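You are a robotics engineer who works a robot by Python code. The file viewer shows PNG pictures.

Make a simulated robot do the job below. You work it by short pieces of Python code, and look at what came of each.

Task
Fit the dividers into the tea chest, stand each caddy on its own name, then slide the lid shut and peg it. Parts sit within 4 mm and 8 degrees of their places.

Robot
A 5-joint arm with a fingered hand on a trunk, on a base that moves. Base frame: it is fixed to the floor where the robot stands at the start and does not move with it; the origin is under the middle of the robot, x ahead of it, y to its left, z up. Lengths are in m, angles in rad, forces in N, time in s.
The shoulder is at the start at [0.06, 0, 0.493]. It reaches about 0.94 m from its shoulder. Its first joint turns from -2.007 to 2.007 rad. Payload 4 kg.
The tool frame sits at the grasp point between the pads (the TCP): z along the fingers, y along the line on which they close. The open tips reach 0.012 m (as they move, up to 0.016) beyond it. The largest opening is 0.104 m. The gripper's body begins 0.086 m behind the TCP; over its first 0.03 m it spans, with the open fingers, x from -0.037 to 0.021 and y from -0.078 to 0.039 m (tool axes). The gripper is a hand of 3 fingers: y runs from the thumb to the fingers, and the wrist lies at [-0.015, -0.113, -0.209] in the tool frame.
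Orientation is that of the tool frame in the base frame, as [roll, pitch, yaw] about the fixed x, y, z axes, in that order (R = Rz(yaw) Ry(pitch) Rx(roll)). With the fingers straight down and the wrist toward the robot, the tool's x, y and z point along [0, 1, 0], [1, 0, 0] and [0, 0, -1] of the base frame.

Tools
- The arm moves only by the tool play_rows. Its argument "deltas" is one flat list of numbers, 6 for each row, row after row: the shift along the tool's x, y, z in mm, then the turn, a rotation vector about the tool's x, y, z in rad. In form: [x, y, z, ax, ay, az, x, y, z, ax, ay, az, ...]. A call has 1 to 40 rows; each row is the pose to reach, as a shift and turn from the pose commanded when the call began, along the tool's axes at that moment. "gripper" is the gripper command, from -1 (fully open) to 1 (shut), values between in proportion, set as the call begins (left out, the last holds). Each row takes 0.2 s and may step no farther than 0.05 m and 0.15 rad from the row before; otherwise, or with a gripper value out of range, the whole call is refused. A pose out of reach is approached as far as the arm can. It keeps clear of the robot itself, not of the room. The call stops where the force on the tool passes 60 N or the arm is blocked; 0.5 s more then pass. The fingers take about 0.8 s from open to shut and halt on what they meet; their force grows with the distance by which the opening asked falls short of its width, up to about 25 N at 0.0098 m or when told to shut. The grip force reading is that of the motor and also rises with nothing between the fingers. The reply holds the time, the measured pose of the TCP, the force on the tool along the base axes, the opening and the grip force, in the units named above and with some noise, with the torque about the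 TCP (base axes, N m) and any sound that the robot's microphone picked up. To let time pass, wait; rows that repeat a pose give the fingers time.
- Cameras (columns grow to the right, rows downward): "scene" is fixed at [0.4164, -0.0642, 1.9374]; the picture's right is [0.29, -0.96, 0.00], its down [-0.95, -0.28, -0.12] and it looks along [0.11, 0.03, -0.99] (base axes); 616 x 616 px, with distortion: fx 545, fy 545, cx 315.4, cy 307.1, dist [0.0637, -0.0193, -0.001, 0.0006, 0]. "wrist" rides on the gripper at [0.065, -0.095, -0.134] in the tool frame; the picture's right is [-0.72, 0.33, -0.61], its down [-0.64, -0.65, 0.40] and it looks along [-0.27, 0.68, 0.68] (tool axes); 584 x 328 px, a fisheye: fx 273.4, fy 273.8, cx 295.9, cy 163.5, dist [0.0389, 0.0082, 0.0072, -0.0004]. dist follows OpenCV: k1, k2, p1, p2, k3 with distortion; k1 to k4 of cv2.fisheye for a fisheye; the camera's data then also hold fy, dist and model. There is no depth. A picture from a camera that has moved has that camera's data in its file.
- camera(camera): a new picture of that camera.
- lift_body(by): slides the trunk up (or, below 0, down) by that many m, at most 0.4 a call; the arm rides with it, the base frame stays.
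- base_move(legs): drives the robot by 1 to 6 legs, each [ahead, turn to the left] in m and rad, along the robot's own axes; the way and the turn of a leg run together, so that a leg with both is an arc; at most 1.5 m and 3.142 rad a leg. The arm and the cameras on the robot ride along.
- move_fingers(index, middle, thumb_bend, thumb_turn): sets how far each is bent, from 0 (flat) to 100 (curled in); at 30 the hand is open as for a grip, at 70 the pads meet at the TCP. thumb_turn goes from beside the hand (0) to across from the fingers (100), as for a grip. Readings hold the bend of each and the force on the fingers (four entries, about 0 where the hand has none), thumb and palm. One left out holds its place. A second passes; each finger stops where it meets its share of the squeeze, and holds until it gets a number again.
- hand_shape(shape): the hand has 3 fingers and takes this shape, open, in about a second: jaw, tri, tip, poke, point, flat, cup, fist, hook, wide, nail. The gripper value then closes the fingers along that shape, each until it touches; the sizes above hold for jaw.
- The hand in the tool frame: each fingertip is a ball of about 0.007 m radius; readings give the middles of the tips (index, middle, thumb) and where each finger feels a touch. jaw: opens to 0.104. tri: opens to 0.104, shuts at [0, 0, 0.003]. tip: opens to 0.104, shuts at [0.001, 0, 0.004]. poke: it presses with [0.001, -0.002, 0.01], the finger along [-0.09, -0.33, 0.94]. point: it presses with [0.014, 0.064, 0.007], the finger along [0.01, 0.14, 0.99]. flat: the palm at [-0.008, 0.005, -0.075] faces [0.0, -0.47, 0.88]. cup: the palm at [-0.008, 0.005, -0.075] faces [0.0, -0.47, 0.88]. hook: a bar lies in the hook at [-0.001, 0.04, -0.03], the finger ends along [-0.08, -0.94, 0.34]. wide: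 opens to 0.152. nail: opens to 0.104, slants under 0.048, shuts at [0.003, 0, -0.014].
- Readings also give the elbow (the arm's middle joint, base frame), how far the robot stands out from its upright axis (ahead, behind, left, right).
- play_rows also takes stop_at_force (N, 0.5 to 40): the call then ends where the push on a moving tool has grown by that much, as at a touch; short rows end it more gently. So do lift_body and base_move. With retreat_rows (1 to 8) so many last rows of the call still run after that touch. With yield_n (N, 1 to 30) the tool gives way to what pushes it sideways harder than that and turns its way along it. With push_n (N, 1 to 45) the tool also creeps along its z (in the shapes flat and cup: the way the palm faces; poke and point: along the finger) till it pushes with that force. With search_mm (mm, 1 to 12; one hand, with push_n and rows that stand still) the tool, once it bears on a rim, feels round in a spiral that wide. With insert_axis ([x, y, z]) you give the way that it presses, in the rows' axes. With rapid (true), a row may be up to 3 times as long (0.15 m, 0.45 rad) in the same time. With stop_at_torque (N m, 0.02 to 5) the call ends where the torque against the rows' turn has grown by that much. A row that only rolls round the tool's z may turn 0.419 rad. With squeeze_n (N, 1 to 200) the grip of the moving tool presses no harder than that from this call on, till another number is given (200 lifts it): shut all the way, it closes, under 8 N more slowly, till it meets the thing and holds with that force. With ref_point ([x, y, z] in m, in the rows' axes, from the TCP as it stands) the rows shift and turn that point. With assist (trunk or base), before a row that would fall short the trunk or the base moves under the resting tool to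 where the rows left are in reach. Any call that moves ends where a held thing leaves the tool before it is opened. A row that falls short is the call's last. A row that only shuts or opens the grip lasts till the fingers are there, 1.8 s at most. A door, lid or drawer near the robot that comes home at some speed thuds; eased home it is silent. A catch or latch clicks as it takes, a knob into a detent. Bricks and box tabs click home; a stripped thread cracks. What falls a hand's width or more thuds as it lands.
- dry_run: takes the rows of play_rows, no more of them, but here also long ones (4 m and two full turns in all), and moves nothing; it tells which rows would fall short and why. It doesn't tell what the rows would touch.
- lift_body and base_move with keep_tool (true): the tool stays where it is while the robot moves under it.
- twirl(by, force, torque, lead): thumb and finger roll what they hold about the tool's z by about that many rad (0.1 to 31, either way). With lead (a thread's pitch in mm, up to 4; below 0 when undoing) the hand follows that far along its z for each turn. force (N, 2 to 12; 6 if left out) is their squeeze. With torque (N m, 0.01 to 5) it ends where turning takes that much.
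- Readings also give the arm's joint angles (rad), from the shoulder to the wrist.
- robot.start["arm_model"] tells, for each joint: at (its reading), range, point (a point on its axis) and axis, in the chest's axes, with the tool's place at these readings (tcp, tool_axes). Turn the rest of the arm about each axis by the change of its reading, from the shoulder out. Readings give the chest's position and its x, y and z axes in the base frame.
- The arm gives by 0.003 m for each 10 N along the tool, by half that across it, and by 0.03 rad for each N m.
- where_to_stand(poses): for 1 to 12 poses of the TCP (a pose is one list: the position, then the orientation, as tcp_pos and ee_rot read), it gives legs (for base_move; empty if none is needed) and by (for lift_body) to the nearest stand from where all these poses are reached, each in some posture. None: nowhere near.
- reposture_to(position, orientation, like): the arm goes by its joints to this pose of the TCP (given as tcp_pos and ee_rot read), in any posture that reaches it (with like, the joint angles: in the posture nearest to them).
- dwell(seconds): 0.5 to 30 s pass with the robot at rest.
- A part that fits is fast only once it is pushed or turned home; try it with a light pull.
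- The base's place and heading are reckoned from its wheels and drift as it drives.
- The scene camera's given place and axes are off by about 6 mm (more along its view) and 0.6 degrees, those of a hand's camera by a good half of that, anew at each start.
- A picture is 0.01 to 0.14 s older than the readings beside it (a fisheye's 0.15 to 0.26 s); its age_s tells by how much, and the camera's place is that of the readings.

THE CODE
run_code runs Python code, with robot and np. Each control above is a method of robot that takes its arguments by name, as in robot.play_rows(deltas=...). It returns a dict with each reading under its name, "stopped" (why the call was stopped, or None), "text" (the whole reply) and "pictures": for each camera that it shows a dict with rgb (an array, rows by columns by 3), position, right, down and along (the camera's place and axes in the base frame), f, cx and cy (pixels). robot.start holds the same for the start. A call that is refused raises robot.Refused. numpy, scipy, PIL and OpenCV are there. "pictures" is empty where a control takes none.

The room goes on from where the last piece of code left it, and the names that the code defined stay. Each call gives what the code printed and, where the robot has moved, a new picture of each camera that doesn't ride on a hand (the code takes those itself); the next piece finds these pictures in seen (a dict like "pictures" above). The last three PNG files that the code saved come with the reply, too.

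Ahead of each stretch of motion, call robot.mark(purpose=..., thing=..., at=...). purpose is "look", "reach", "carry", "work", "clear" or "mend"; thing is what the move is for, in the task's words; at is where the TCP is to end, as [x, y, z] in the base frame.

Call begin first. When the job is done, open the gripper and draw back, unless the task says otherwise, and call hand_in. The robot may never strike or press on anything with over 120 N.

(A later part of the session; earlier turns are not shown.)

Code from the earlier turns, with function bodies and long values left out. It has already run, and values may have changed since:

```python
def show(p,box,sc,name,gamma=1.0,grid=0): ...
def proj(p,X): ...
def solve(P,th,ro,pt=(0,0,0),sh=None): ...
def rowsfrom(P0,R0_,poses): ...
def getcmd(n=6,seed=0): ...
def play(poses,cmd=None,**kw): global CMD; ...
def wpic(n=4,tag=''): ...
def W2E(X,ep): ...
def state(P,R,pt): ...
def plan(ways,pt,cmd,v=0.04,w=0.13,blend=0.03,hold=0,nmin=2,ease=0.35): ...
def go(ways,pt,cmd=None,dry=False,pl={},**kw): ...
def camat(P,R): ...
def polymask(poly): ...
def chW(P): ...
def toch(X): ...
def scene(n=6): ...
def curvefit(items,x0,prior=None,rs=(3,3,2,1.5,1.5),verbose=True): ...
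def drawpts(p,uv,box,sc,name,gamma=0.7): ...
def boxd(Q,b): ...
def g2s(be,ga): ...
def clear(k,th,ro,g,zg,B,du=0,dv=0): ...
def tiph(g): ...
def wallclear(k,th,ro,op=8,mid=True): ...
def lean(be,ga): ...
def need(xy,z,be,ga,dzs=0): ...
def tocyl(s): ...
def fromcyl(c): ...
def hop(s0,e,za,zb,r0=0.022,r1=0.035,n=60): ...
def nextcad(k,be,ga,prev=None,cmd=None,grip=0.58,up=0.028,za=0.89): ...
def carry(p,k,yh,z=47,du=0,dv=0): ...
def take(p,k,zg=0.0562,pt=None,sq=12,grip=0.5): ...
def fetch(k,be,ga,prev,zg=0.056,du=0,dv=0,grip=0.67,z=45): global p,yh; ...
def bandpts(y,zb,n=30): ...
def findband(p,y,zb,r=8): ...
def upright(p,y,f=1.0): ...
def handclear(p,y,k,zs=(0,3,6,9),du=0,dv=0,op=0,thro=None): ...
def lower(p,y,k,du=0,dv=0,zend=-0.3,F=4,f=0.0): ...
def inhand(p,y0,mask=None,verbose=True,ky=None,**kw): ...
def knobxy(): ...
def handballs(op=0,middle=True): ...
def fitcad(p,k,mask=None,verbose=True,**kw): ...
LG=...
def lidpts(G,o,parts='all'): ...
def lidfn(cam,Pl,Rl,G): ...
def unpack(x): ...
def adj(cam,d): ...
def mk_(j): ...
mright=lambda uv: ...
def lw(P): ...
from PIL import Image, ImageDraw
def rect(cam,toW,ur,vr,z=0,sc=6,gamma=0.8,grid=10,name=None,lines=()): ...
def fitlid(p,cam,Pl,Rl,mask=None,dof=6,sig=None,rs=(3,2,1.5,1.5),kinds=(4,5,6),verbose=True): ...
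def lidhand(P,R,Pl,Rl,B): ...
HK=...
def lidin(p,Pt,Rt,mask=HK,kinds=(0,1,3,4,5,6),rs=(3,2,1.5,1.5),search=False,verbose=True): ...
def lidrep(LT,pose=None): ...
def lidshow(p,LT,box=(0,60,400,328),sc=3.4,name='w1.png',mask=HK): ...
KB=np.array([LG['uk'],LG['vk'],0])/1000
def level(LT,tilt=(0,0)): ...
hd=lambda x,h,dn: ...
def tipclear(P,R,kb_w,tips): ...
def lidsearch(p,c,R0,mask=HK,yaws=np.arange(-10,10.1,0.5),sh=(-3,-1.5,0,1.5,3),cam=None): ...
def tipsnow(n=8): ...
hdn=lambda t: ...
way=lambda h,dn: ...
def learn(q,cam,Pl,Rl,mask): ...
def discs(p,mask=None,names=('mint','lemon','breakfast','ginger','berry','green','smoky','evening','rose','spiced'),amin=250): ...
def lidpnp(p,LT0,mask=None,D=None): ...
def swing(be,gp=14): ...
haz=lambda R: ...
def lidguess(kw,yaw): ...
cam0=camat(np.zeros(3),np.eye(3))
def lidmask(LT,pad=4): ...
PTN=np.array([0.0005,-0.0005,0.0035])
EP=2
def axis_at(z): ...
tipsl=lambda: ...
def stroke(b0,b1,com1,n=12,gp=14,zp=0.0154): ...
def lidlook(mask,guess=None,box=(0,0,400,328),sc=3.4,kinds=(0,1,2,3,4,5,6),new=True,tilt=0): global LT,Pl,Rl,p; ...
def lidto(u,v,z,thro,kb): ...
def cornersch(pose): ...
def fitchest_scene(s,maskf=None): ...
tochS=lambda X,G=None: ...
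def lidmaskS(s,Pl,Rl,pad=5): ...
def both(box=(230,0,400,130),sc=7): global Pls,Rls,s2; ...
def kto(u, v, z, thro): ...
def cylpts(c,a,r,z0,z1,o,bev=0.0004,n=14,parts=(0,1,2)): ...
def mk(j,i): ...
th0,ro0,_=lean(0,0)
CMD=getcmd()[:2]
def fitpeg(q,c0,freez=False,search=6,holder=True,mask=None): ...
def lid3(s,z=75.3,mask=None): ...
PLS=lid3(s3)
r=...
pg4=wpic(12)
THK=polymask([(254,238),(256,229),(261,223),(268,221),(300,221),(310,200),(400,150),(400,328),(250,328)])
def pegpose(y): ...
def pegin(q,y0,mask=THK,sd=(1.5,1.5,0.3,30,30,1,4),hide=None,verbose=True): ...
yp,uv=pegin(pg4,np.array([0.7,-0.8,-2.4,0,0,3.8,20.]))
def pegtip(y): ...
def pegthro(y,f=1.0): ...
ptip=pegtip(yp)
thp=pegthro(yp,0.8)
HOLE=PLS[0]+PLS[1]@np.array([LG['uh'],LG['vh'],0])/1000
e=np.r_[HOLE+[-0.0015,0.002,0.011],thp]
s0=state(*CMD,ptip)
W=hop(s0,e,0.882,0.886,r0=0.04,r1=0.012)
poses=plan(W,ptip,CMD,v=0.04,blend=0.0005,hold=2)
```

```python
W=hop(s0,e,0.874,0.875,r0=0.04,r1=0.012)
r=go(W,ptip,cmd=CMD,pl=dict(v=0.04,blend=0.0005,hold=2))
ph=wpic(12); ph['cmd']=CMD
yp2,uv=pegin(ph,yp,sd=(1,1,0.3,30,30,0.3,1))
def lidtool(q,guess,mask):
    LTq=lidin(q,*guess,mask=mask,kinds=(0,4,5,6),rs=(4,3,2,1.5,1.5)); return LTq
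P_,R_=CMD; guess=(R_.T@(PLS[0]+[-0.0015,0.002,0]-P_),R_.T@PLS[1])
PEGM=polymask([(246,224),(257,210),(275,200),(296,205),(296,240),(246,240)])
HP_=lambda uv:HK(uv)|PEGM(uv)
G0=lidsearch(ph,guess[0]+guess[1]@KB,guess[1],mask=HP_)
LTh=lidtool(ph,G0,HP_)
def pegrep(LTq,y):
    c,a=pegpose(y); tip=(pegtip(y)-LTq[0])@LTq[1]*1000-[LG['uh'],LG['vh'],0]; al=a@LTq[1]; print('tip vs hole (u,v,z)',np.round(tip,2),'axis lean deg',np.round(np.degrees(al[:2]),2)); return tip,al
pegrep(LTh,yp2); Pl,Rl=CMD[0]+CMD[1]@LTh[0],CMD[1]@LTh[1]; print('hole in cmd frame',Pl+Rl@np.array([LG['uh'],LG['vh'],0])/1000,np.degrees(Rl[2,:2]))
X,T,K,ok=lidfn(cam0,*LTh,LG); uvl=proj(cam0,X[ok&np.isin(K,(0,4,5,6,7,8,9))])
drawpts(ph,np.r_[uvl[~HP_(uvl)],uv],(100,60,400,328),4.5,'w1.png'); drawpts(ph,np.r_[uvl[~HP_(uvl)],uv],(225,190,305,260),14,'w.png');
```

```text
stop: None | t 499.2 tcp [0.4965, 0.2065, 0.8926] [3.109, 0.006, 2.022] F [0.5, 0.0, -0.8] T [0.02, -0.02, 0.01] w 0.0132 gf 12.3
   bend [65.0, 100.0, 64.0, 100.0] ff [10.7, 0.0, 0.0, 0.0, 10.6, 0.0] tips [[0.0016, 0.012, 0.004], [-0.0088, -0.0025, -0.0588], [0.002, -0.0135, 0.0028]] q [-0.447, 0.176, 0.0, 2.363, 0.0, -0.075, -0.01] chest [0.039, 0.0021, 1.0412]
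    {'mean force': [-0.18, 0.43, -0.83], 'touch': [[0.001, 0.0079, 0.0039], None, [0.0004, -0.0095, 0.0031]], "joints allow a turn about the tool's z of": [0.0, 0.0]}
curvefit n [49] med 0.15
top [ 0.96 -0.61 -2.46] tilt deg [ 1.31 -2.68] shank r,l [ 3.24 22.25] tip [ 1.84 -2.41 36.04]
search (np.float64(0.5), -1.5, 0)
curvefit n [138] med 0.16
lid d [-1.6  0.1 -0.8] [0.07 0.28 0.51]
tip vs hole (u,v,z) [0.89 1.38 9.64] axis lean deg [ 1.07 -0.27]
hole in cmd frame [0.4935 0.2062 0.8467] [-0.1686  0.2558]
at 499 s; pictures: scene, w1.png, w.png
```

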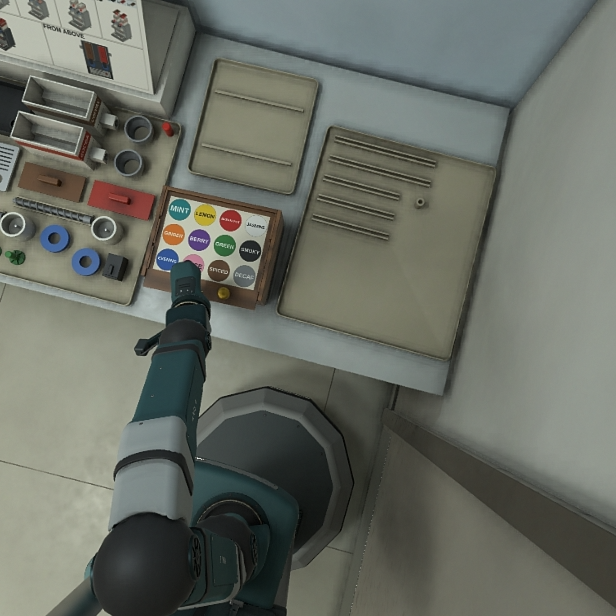

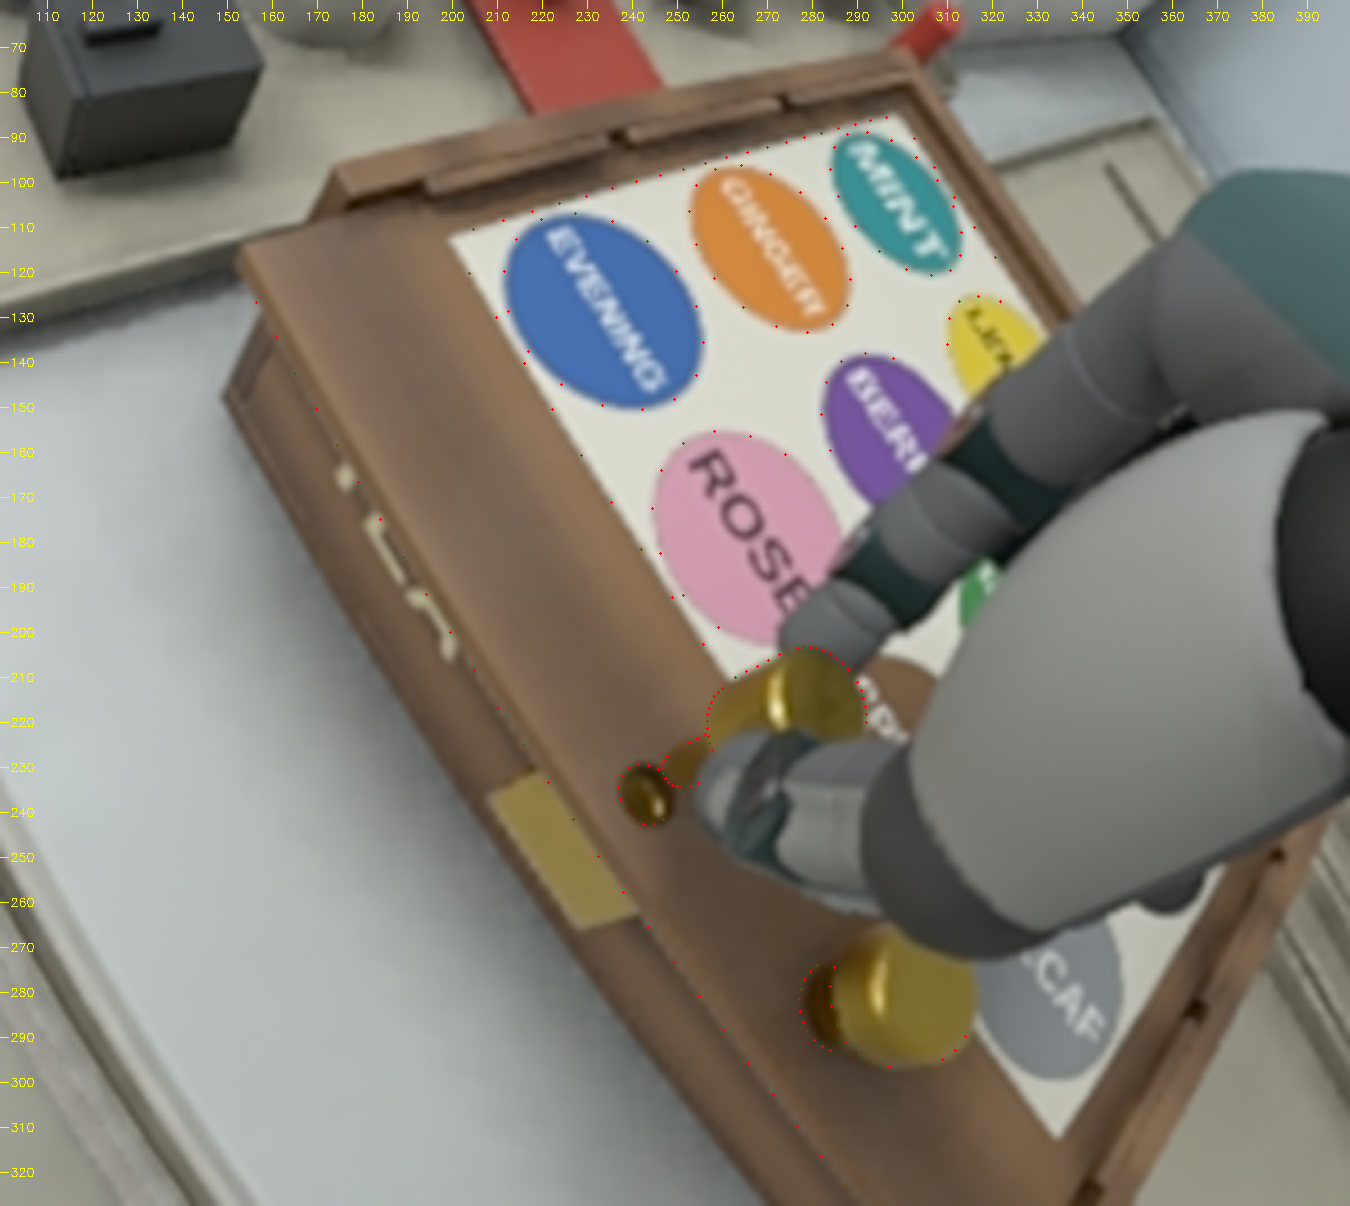

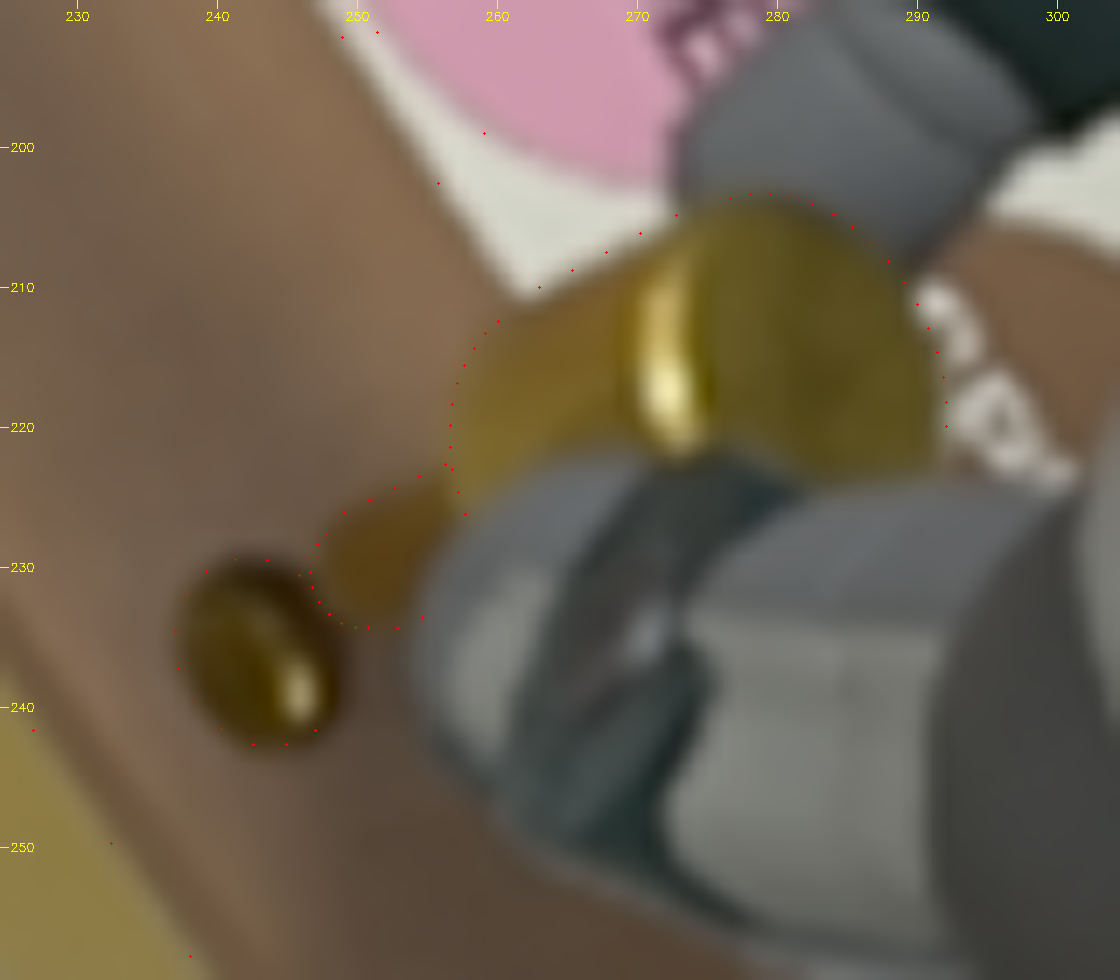

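```python
ptip=np.array([1.6,-2.0,36.6])/1000
HC_=Pl+Rl@np.array([LG['uh']-0.2,LG['vh']-0.1,0])/1000
thq=tuple(state(*CMD,ptip)[3:])
zseat=-(36.6-13.84)/1000
ways=[np.r_[HC_+[0,0,0.004],thq],np.r_[HC_+[0,0,zseat-0.001],thq]]
ps=go(ways,ptip,cmd=CMD,dry=True,pl=dict(v=0.0035,blend=0.002,hold=1,ease=0.6))
robot.mark(purpose='work',thing='peg',at=[float(v) for v in ps[-1][0]])
r=play(ps,CMD,stop_at_force=3.5)
if r['stopped']: CMD=getcmd()[:2]
print(CMD[0],ps[-1][0])
pi_=wpic(12); pi_['cmd']=CMD
P_,R_=CMD; guess=(R_.T@(Pl-P_),R_.T@Rl); LTi=lidtool(pi_,guess,HP_)
yp3,uv=pegin(pi_,yp2,sd=(1,1,1,30,30,0.01,0.01),hide=lambda X:((X-LTi[0])@LTi[1])[:,2]<0.0005); pegrep(LTi,yp3)
drawpts(pi_,uv,(225,175,315,260),12,'w.png');
```

```text
13 every row is in reach
fingertips at the last pose, as now bent (base frame): [[0.505, 0.212, 0.856], [0.494, 0.195, 0.919], [0.482, 0.2, 0.857]] {'az': np.float64(0.441612566933924), 'th': np.float64(2.465861027575772), 'ro': np.float64(-0.01059384400351519), 'off': np.float64(-2.212730988700109e-18), 'r': np.float64(0.3250567056985819), 'dz': np.float64(0.02415072061083312), 'D': np.float64(0.32595263340804137)}
stop: None | t 501.9 tcp [0.4935, 0.2059, 0.8602] [3.109, 0.008, 2.022] F [0.5, 0.7, 0.0] T [-0.02, 0.0, 0.01] w 0.013 gf 11.9
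   bend [65.0, 100.0, 64.0, 100.0] ff [10.6, 0.0, 0.0, 0.1, 10.7, 0.0] tips [[0.0004, 0.0119, 0.0046], [-0.0088, -0.0025, -0.0588], [0.0016, -0.0157, 0.003]] q [-0.445, 0.258, 0.0, 2.386, 0.0, -0.178, -0.012] chest [0.039, 0.002, 1.0412]
    {'touch': [[-0.0005, 0.0071, 0.0042], None, [0.0019, -0.0091, 0.0035]], "joints allow a turn about the tool's z of": [0.0, 0.0]}
[0.4947 0.2053 0.8595] [0.4947 0.2053 0.8595]
curvefit n [118] med 0.18
lid d [1.3 0.5 1. ] [-0.1  -0.19  0.04]
curvefit n [31] med 0.24
top [ 0.68 -1.4  -3.14] tilt deg [ 4.8  -2.81] shank r,l [ 3.24 22.25] tip [ 3.89 -3.29 35.23]
tip vs hole (u,v,z) [ -2.26   0.01 -21.15] axis lean deg [ 2.61 -3.58]
at 502 s; pictures: scene, w.png
```

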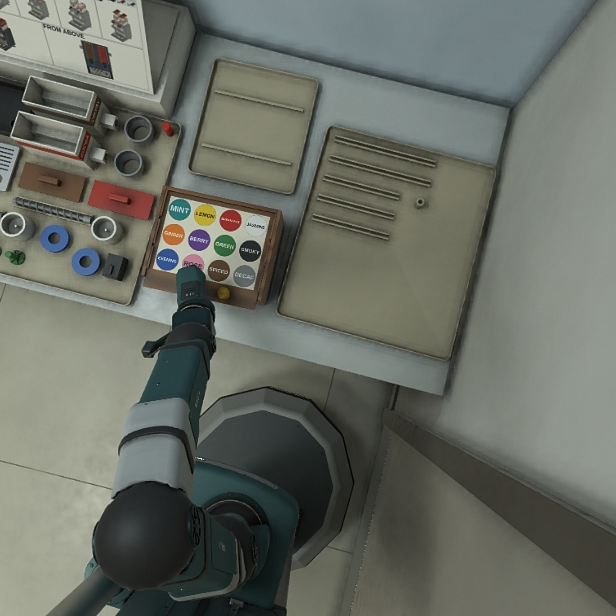

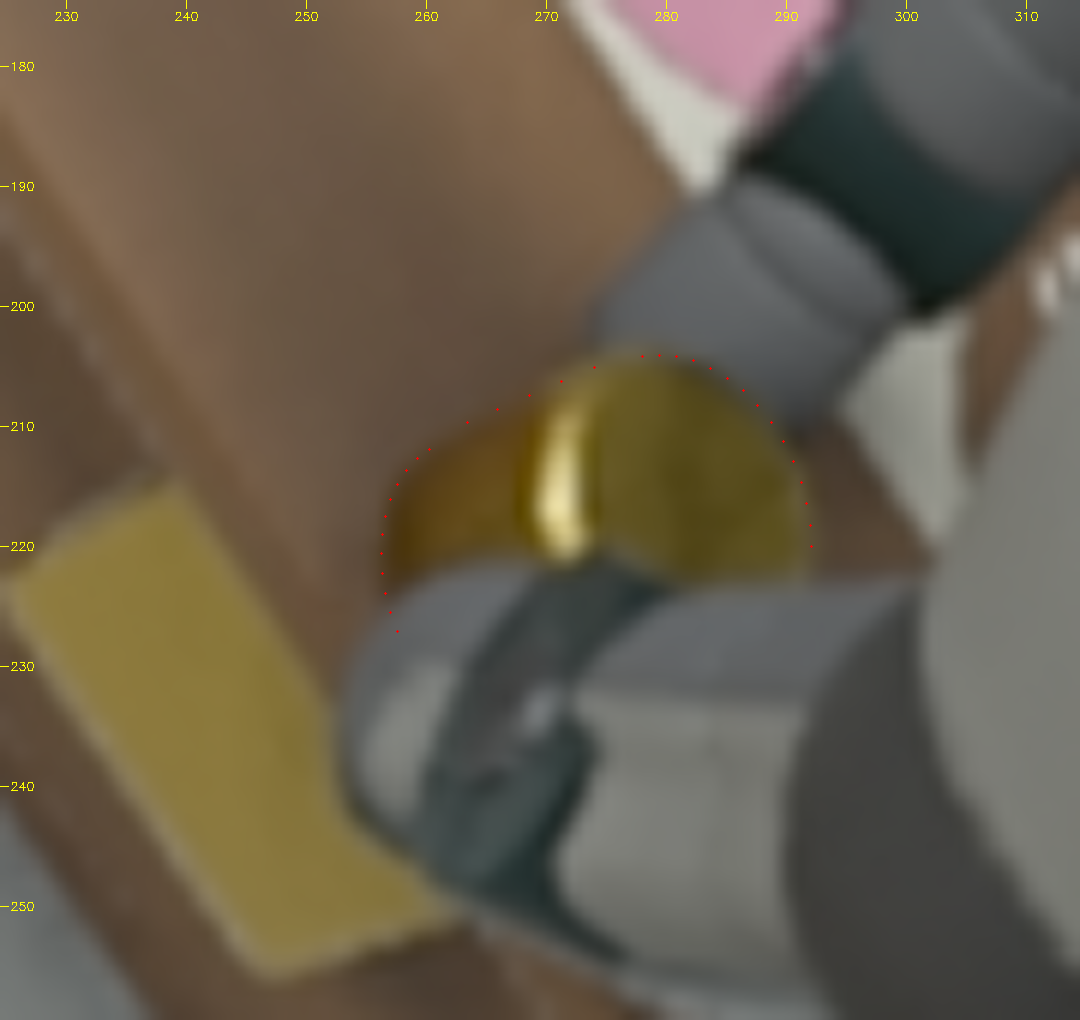

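```python
s0=state(*CMD,ptip)
ps=go([s0+[0,0,-0.004,0,0]],ptip,cmd=CMD,dry=True,pl=dict(v=0.0012,hold=2,ease=0.9))
robot.mark(purpose='work',thing='peg',at=[float(v) for v in ps[-1][0]])
r=play(ps,CMD,stop_at_force=5)
if r['stopped']: CMD=getcmd()[:2]
print(CMD[0],ps[-1][0])
pi_=wpic(12); pi_['cmd']=CMD
P_,R_=CMD; guess=(R_.T@(Pl-P_),R_.T@Rl); LTi=lidtool(pi_,guess,HP_)
yp4,uv=pegin(pi_,yp2,sd=(1,1,1,30,30,0.01,0.01),hide=lambda X:((X-LTi[0])@LTi[1])[:,2]<0.0005); pegrep(LTi,yp4)
drawpts(pi_,uv,(225,175,315,260),12,'w.png');
```

```text
6 every row is in reach
fingertips at the last pose, as now bent (base frame): [[0.506, 0.21, 0.852], [0.494, 0.195, 0.915], [0.481, 0.2, 0.852]] {'az': np.float64(0.4417874146490449), 'th': np.float64(2.4658610464458803), 'ro': np.float64(-0.010376865866235006), 'off': np.float64(-7.054524105066476e-17), 'r': np.float64(0.32509954722923284), 'dz': np.float64(0.020142540354226135), 'D': np.float64(0.3257229459841198)}
stop: stopped in row 3: the force on the tool changed by as much as was asked; the commanded pose now lies on the row's line, as far along as the tool got | t 503.1 tcp [0.4938, 0.2063, 0.8598] [3.109, 0.006, 2.022] F [-0.7, 0.2, 1.2] T [-0.02, -0.01, -0.03] w 0.013 gf 12.5
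   bend [66.0, 100.0, 64.0, 100.0] ff [10.9, 0.1, 0.1, 0.0, 11.2, 0.1] tips [[0.0002, 0.0112, 0.0042], [-0.0088, -0.0025, -0.0588], [0.0011, -0.0153, 0.003]] q [-0.445, 0.26, 0.0, 2.384, 0.0, -0.178, -0.012] chest [0.039, 0.0021, 1.0412]
    {'touch': [[0.0015, 0.0077, 0.0046], None, [0.001, -0.0101, 0.0028]], "joints allow a turn about the tool's z of": [0.0, 0.0], 'stopped in row 3': "the force on the tool changed by as much as was asked; the commanded pose now lies on the row's line, as far along as the tool got"}
[0.495  0.2048 0.8596] [0.4947 0.2053 0.8555]
curvefit n [116] med 0.18
lid d [-0.1  0.5  0.7] [-0.1  -0.03  0.07]
curvefit n [30] med 0.11
top [ 1.61 -3.25 -5.91] tilt deg [ 2.07 -2.74] shank r,l [ 3.24 22.25] tip [ 3.   -5.1  32.58]
tip vs hole (u,v,z) [ -3.93  -0.84 -18.9 ] axis lean deg [ 1.51 -0.95]
at 503 s; pictures: scene, w.png
```

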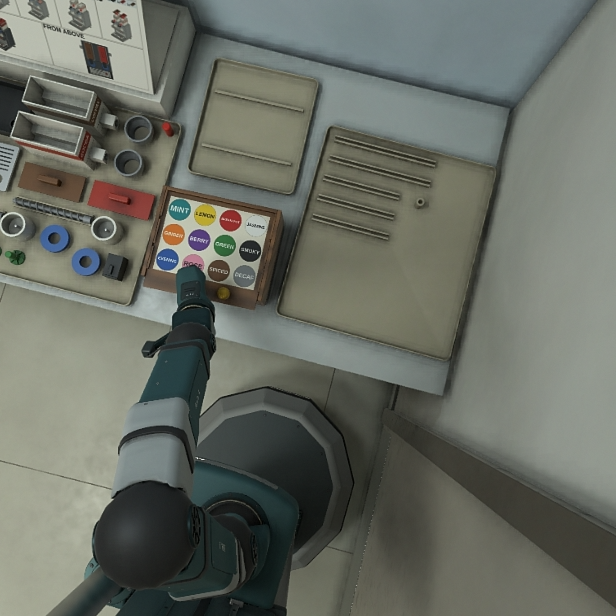

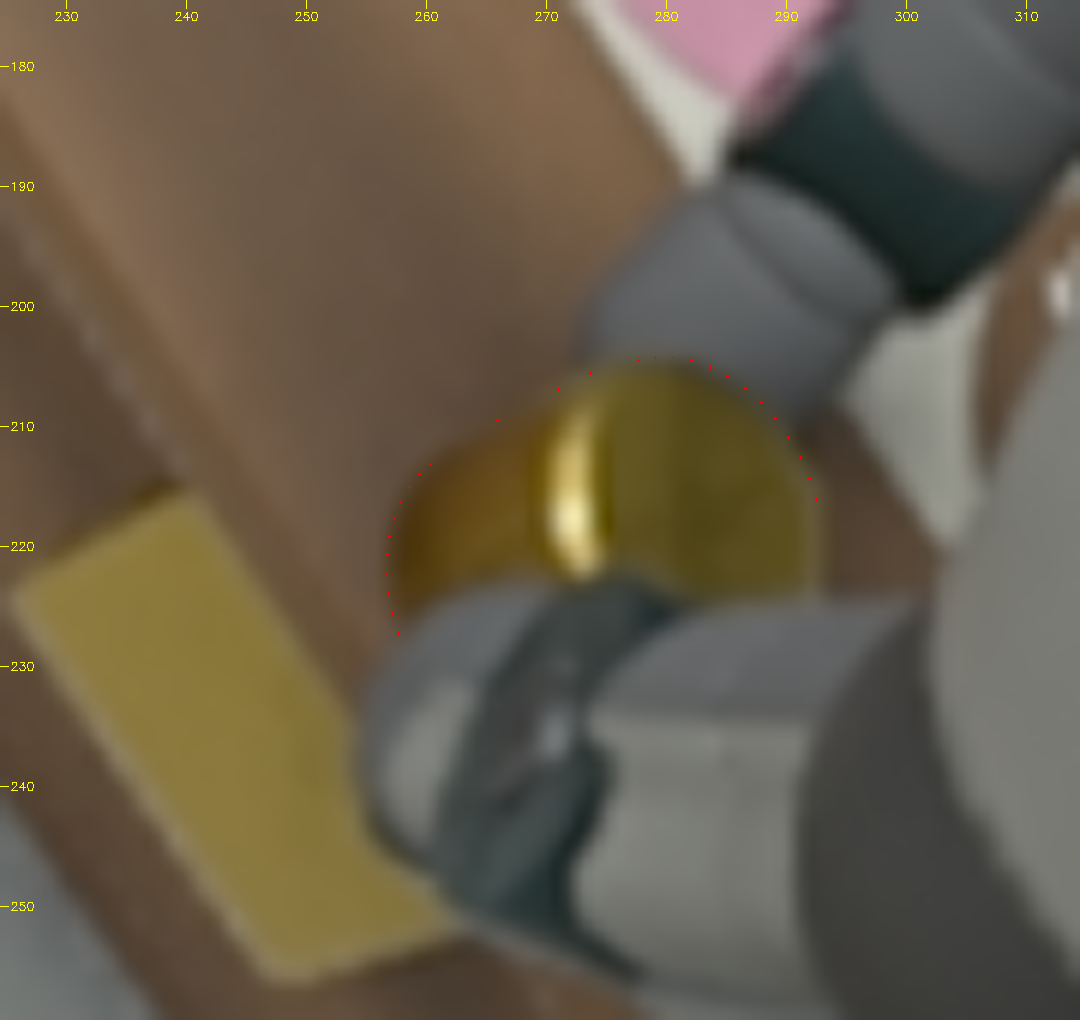

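```python
s0=state(*CMD,PTN); e=np.r_[0.49,0.04,0.965,th0,ro0]
ways=[s0+[0,0,0.055,0,0],e]
ps=go(ways,PTN,cmd=CMD,dry=True,pl=dict(v=0.035,blend=0.025,hold=2))
for q in ps: print(np.round(toch(q[0]+q[1]@PTN)[0]),end=' ')
print(proj(camat(*ps[-1]),HC_[None]))
robot.mark(purpose='clear',thing='peg',at=[float(v) for v in ps[-1][0]])
r=play([CMD],CMD,gripper=0.3)
r=go(ways,PTN,cmd=CMD,pl=dict(v=0.035,blend=0.025,hold=2),gripper=0.0)
pf=wpic(12); pf['cmd']=CMD; show(pf,(0,0,584,328),2.4,'w.png',0.8,50)
s4=scene(16); show(s4,(130,175,295,320),8,'s.png',0.7,10); PL4=lid3(s4)
```

```text
11 every row is in reach
fingertips at the last pose, as now bent (base frame): [[0.502, 0.041, 0.964], [0.488, 0.03, 1.027], [0.475, 0.04, 0.965]] {'az': np.float64(0.05727330263228067), 'th': np.float64(2.4958114575441064), 'ro': np.float64(-1.6624823795018372e-17), 'off': np.float64(1.2738079611953898e-17), 'r': np.float64(0.279536604581025), 'dz': np.float64(0.13649400000000012), 'D': np.float64(0.3110808983796472)}
[-105.    1.   99.] [-105.    1.  120.] [-107.  -12.  144.] [-110.  -42.  155.] [-113.  -74.  166.] [-116. -104.  176.] [-119. -131.  184.] [-121. -151.  191.] [-122. -163.  195.] [-122. -163.  195.] [-122. -163.  195.] [[ 87.5271 129.3367]]
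stop: None | t 504.4 tcp [0.4941, 0.2048, 0.8598] [3.109, 0.006, 2.022] F [0.1, -0.9, 0.0] T [0.02, 0.01, 0.03] w 0.0359 gf 0.1
   bend [55.0, 94.0, 55.0, 100.0] ff [0.0, 0.1, 0.0, 0.1, 0.0, 0.1] tips [[-0.0002, 0.0251, 0.0034], [-0.0095, -0.0042, -0.0485], [-0.0002, -0.0269, 0.0027]] q [-0.445, 0.26, 0.0, 2.384, 0.0, -0.182, -0.012] chest [0.039, 0.0021, 1.0412]
    {'mean force': [-0.43, 0.23, 0.85], "joints allow a turn about the tool's z of": [0.0, 0.0]}
stop: None | t 507.0 tcp [0.4888, 0.0389, 0.9655] [3.138, 0.001, 1.626] F [0.6, 0.5, 0.1] T [-0.03, 0.02, 0.03] w 0.0508 gf 0.1
   bend [49.0, 93.0, 52.0, 100.0] ff [0.1, 0.0, 0.1, 0.1, 0.1, 0.0] tips [[-0.0001, 0.0332, 0.0032], [-0.0086, -0.0043, -0.0469], [0.0004, -0.0338, 0.0026]] q [-0.061, -0.147, 0.0, 2.442, 0.0, 0.199, 0.0] chest [0.039, 0.002, 1.0412]
    {'mean force': [0.11, -0.07, -0.3], "joints allow a turn about the tool's z of": [0.0, 0.0]}
curvefit n [289] med 0.13
lid in chest mm [0.72 1.16] deg 0.04
at 507 s; pictures: scene, w.png, s.png
```

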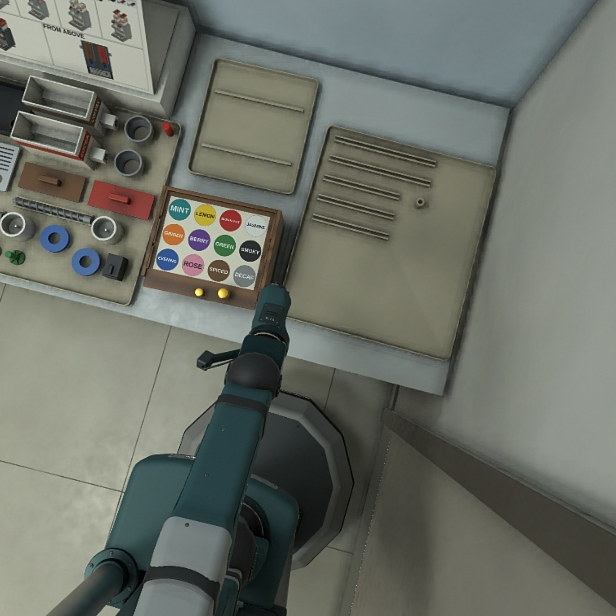

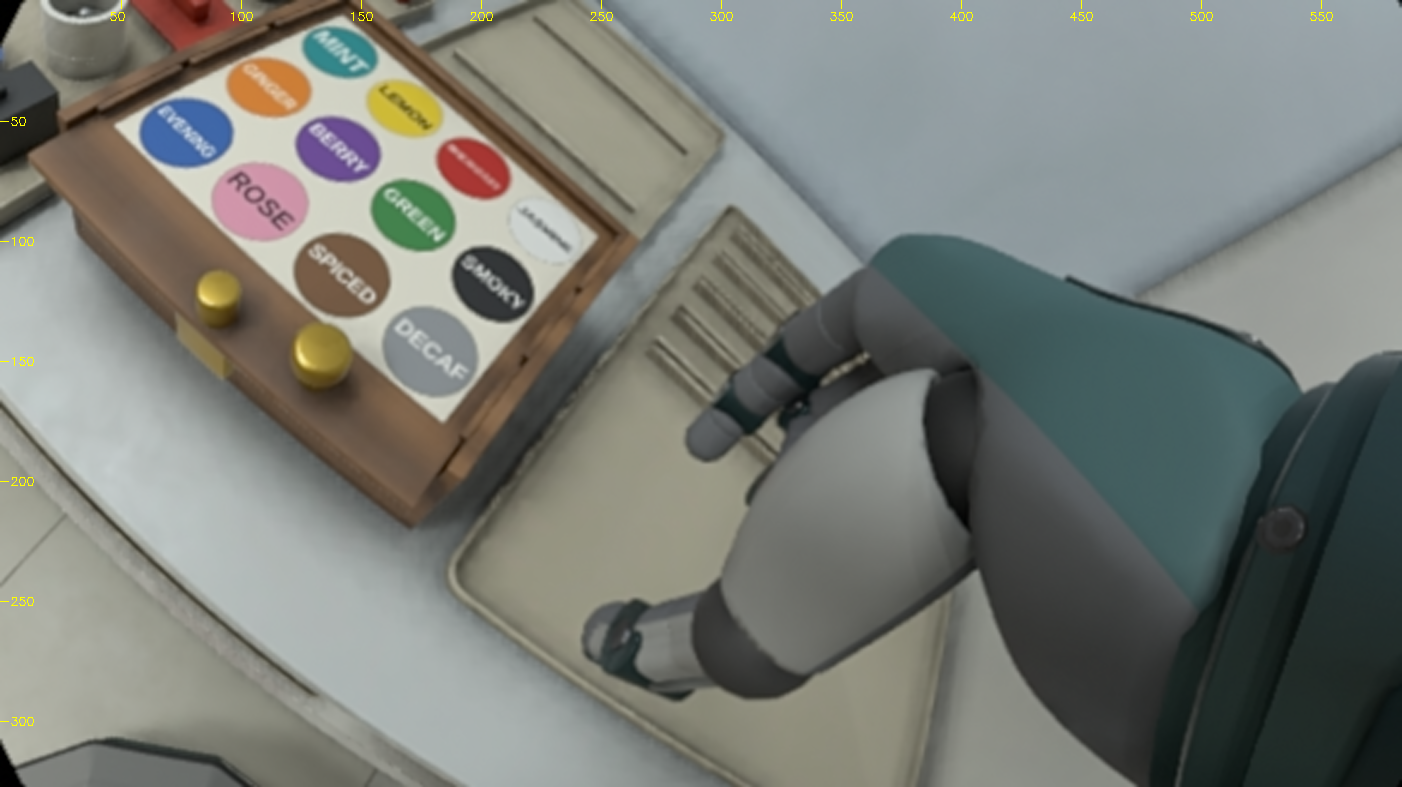

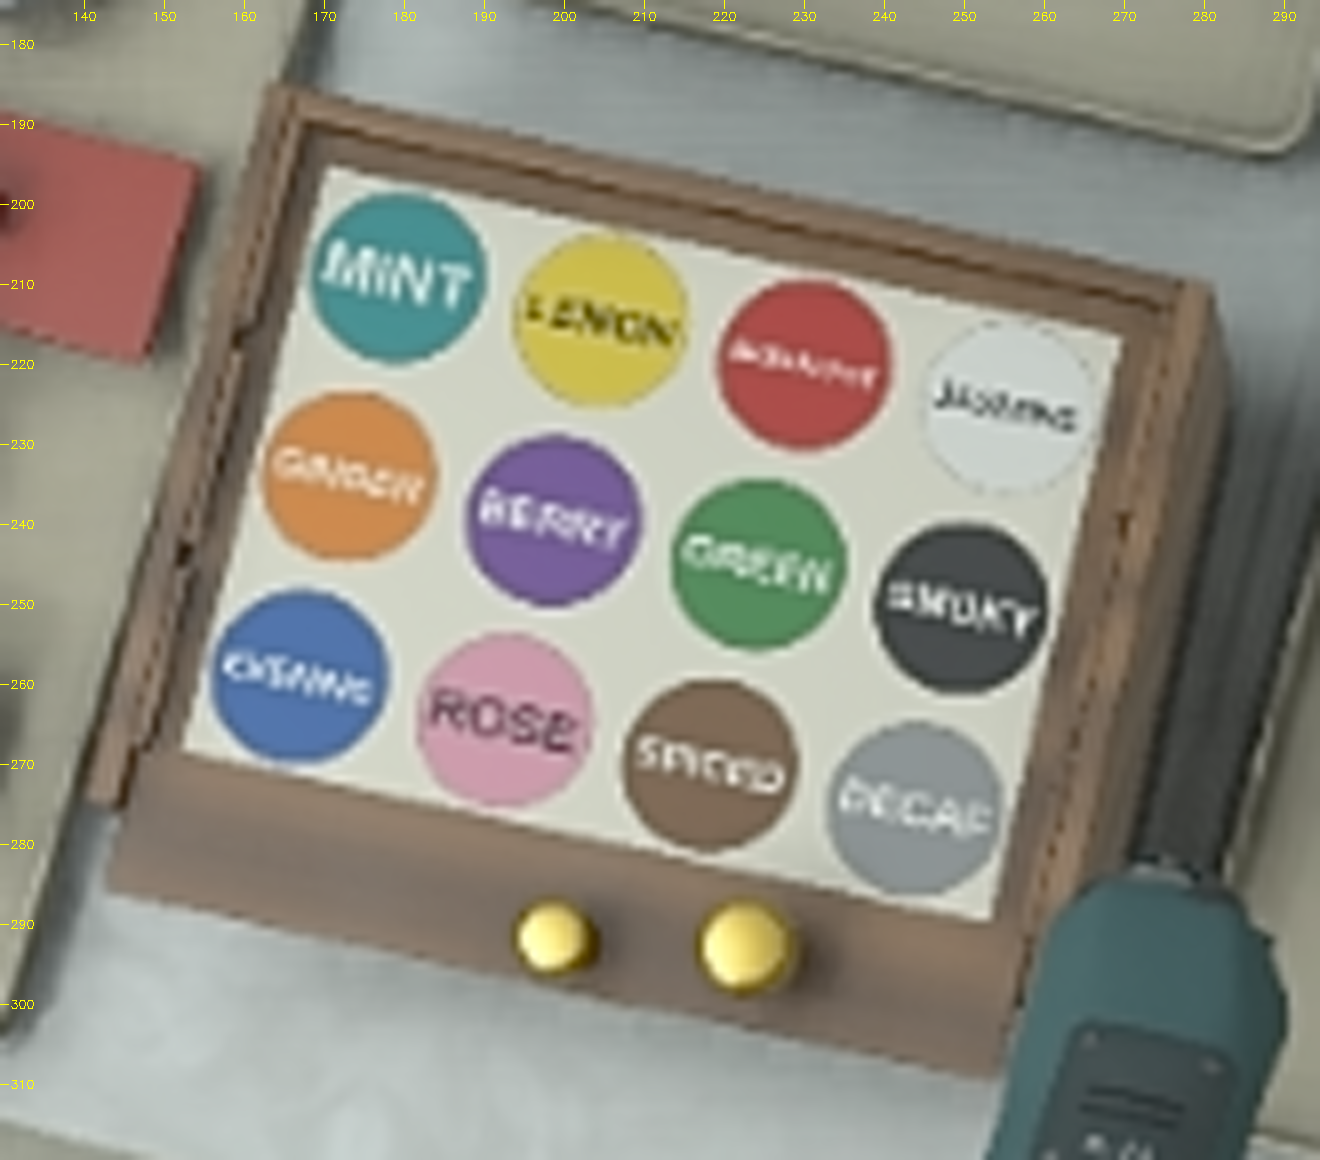

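```python
P_,R_=CMD; guess=(R_.T@(Pl-P_),R_.T@Rl); HM_=lambda uv:(uv[:,0]>280)
G0=lidsearch(pf,guess[0]+guess[1]@KB,guess[1],mask=HM_); LTf=lidtool(pf,G0,HM_)
def mkp(cam,L):
    def fn(x):
        c=L[0]+L[1]@(np.array([LG['uh']+x[0],LG['vh']+x[1],x[2]])/1000); X,T=cylpts(c,L[1][:,2],0.00873,0,0.0163,cam['position'],n=16); return cam,X,T,np.ones(len(X),bool)
    return fn
it=[(pf['rgb'],None,mkp(cam0,LTf)),(s4['rgb'],None,mkp(s4,PL4))]
x=curvefit(it,np.zeros(3),rs=(2,1.5,1.2)); print('peg head underside vs lid hole (u,v,z mm)',np.round(x,2))
a=drawpts(pf,proj(cam0,it[0][2](x)[1]),(65,100,125,160),10,None); b=drawpts(s4,proj(s4,it[1][2](x)[1]),(184,277,214,307),20,None)
Image.fromarray(np.hstack([a,b])).save('t.png')
st=robot.start['pictures']['scene']['rgb'].astype(np.float32)
Image.fromarray(np.hstack([show(st,(0,0,520,420),1.5,None,0.8),show(s4,(0,0,520,420),1.5,None,0.8)])).save('cmp.png')
```

```text
search (np.float64(1.0), 3, -1.5)
curvefit n [287] med 0.13
lid d [-0.4 -0.3 -1.7] [ 0.08 -0.24  0.97]
curvefit n [38, 32] med 0.28
peg head underside vs lid hole (u,v,z mm) [-1.37 -2.83  1.27]
at 507 s; pictures: t.png, cmp.png
```

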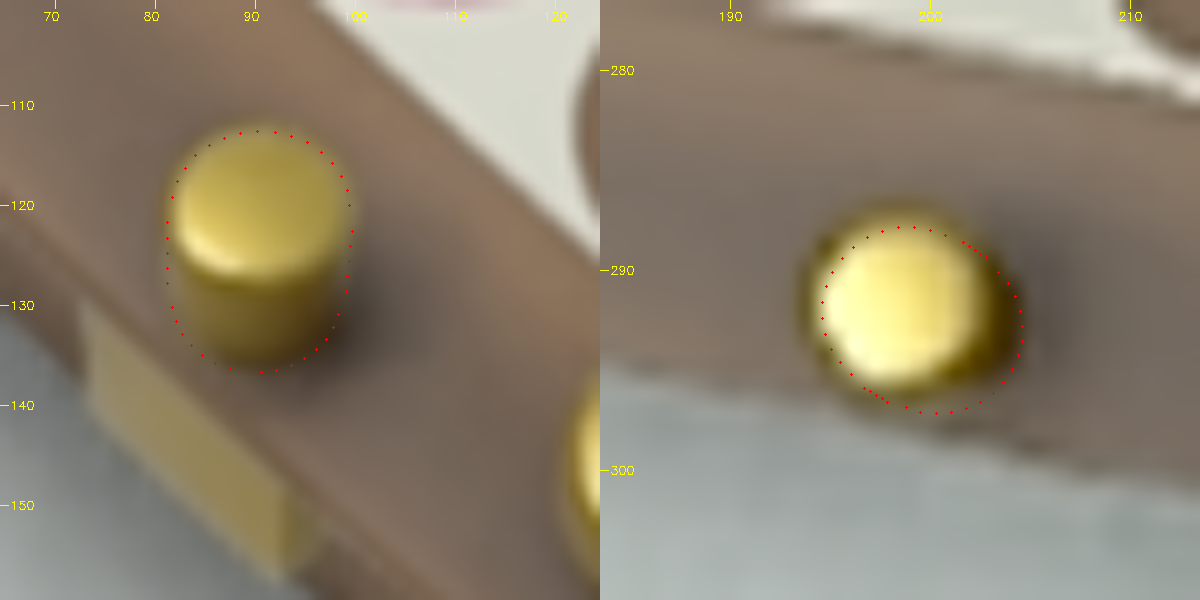

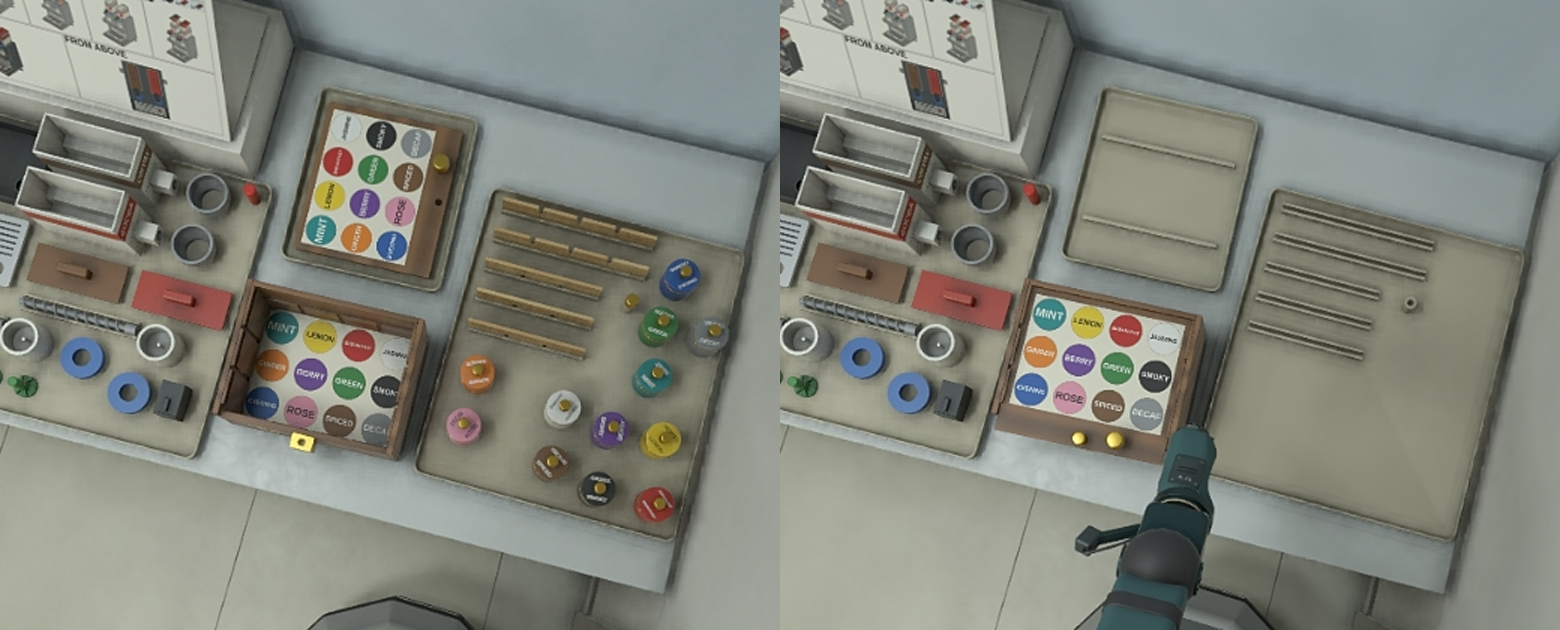

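```python
f0=mkp(cam0,LTf)
for z in (0,1,2):
    xx=curvefit([(pf['rgb'],None,lambda x:f0(np.r_[x,z]))],np.zeros(2),rs=(1.5,1.2,1.0)); print('z',z,'-> u,v',np.round(xx,2))
s5=dict(s4); s5['rgb']=np.minimum(s4['rgb'][...,2:3]-0.6*s4['rgb'][...,0:1],255).repeat(3,2)  # brass against wood
f1=mkp(s4,PL4); xx=curvefit([(pf['rgb'],None,f0),(s5['rgb'],None,f1)],np.zeros(3),rs=(1.2,1.0,1.0)); print(np.round(xx,2))
a=drawpts(pf,proj(cam0,f0(xx)[1]),(65,100,125,160),10,None); b=drawpts(s4,proj(s4,f1(xx)[1]),(184,277,214,307),20,None)
Image.fromarray(np.hstack([a,b])).save('t.png')
```

```text
curvefit n [26] med 0.23
z 0 -> u,v [0.26 0.  ]
curvefit n [25] med 0.24
z 1 -> u,v [-0.12 -0.36]
curvefit n [25] med 0.22
z 2 -> u,v [-0.54 -0.73]
curvefit n [28, 40] med 0.29
[ 0.94  0.39 -1.8 ]
at 507 s; pictures: t.png
```

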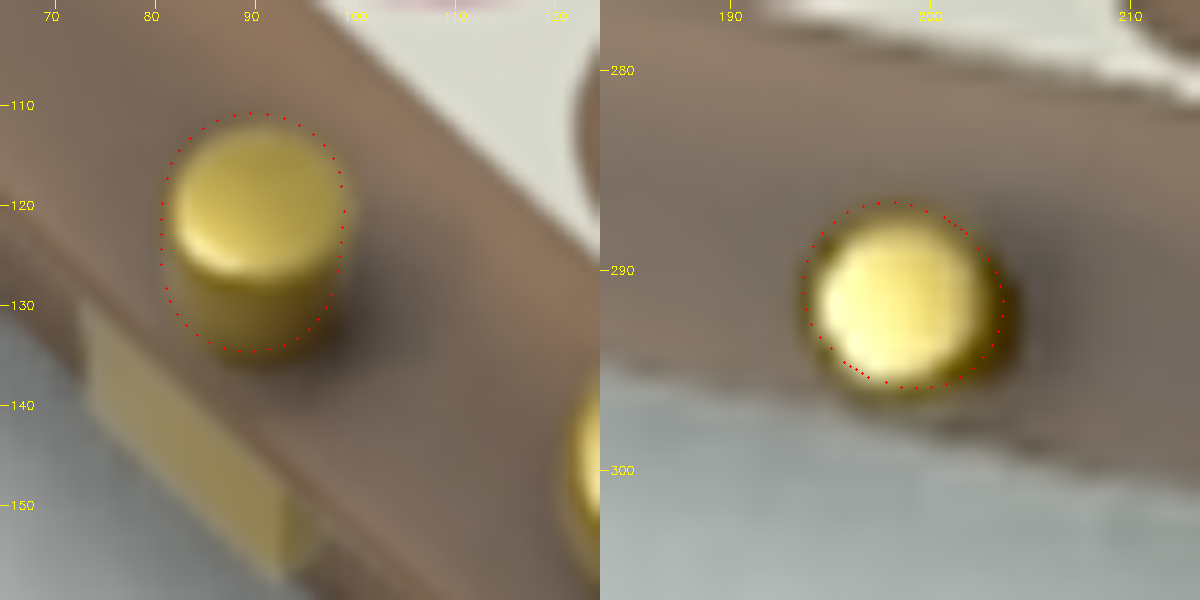

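Request:
hand_in()

```text
Handed in.
```

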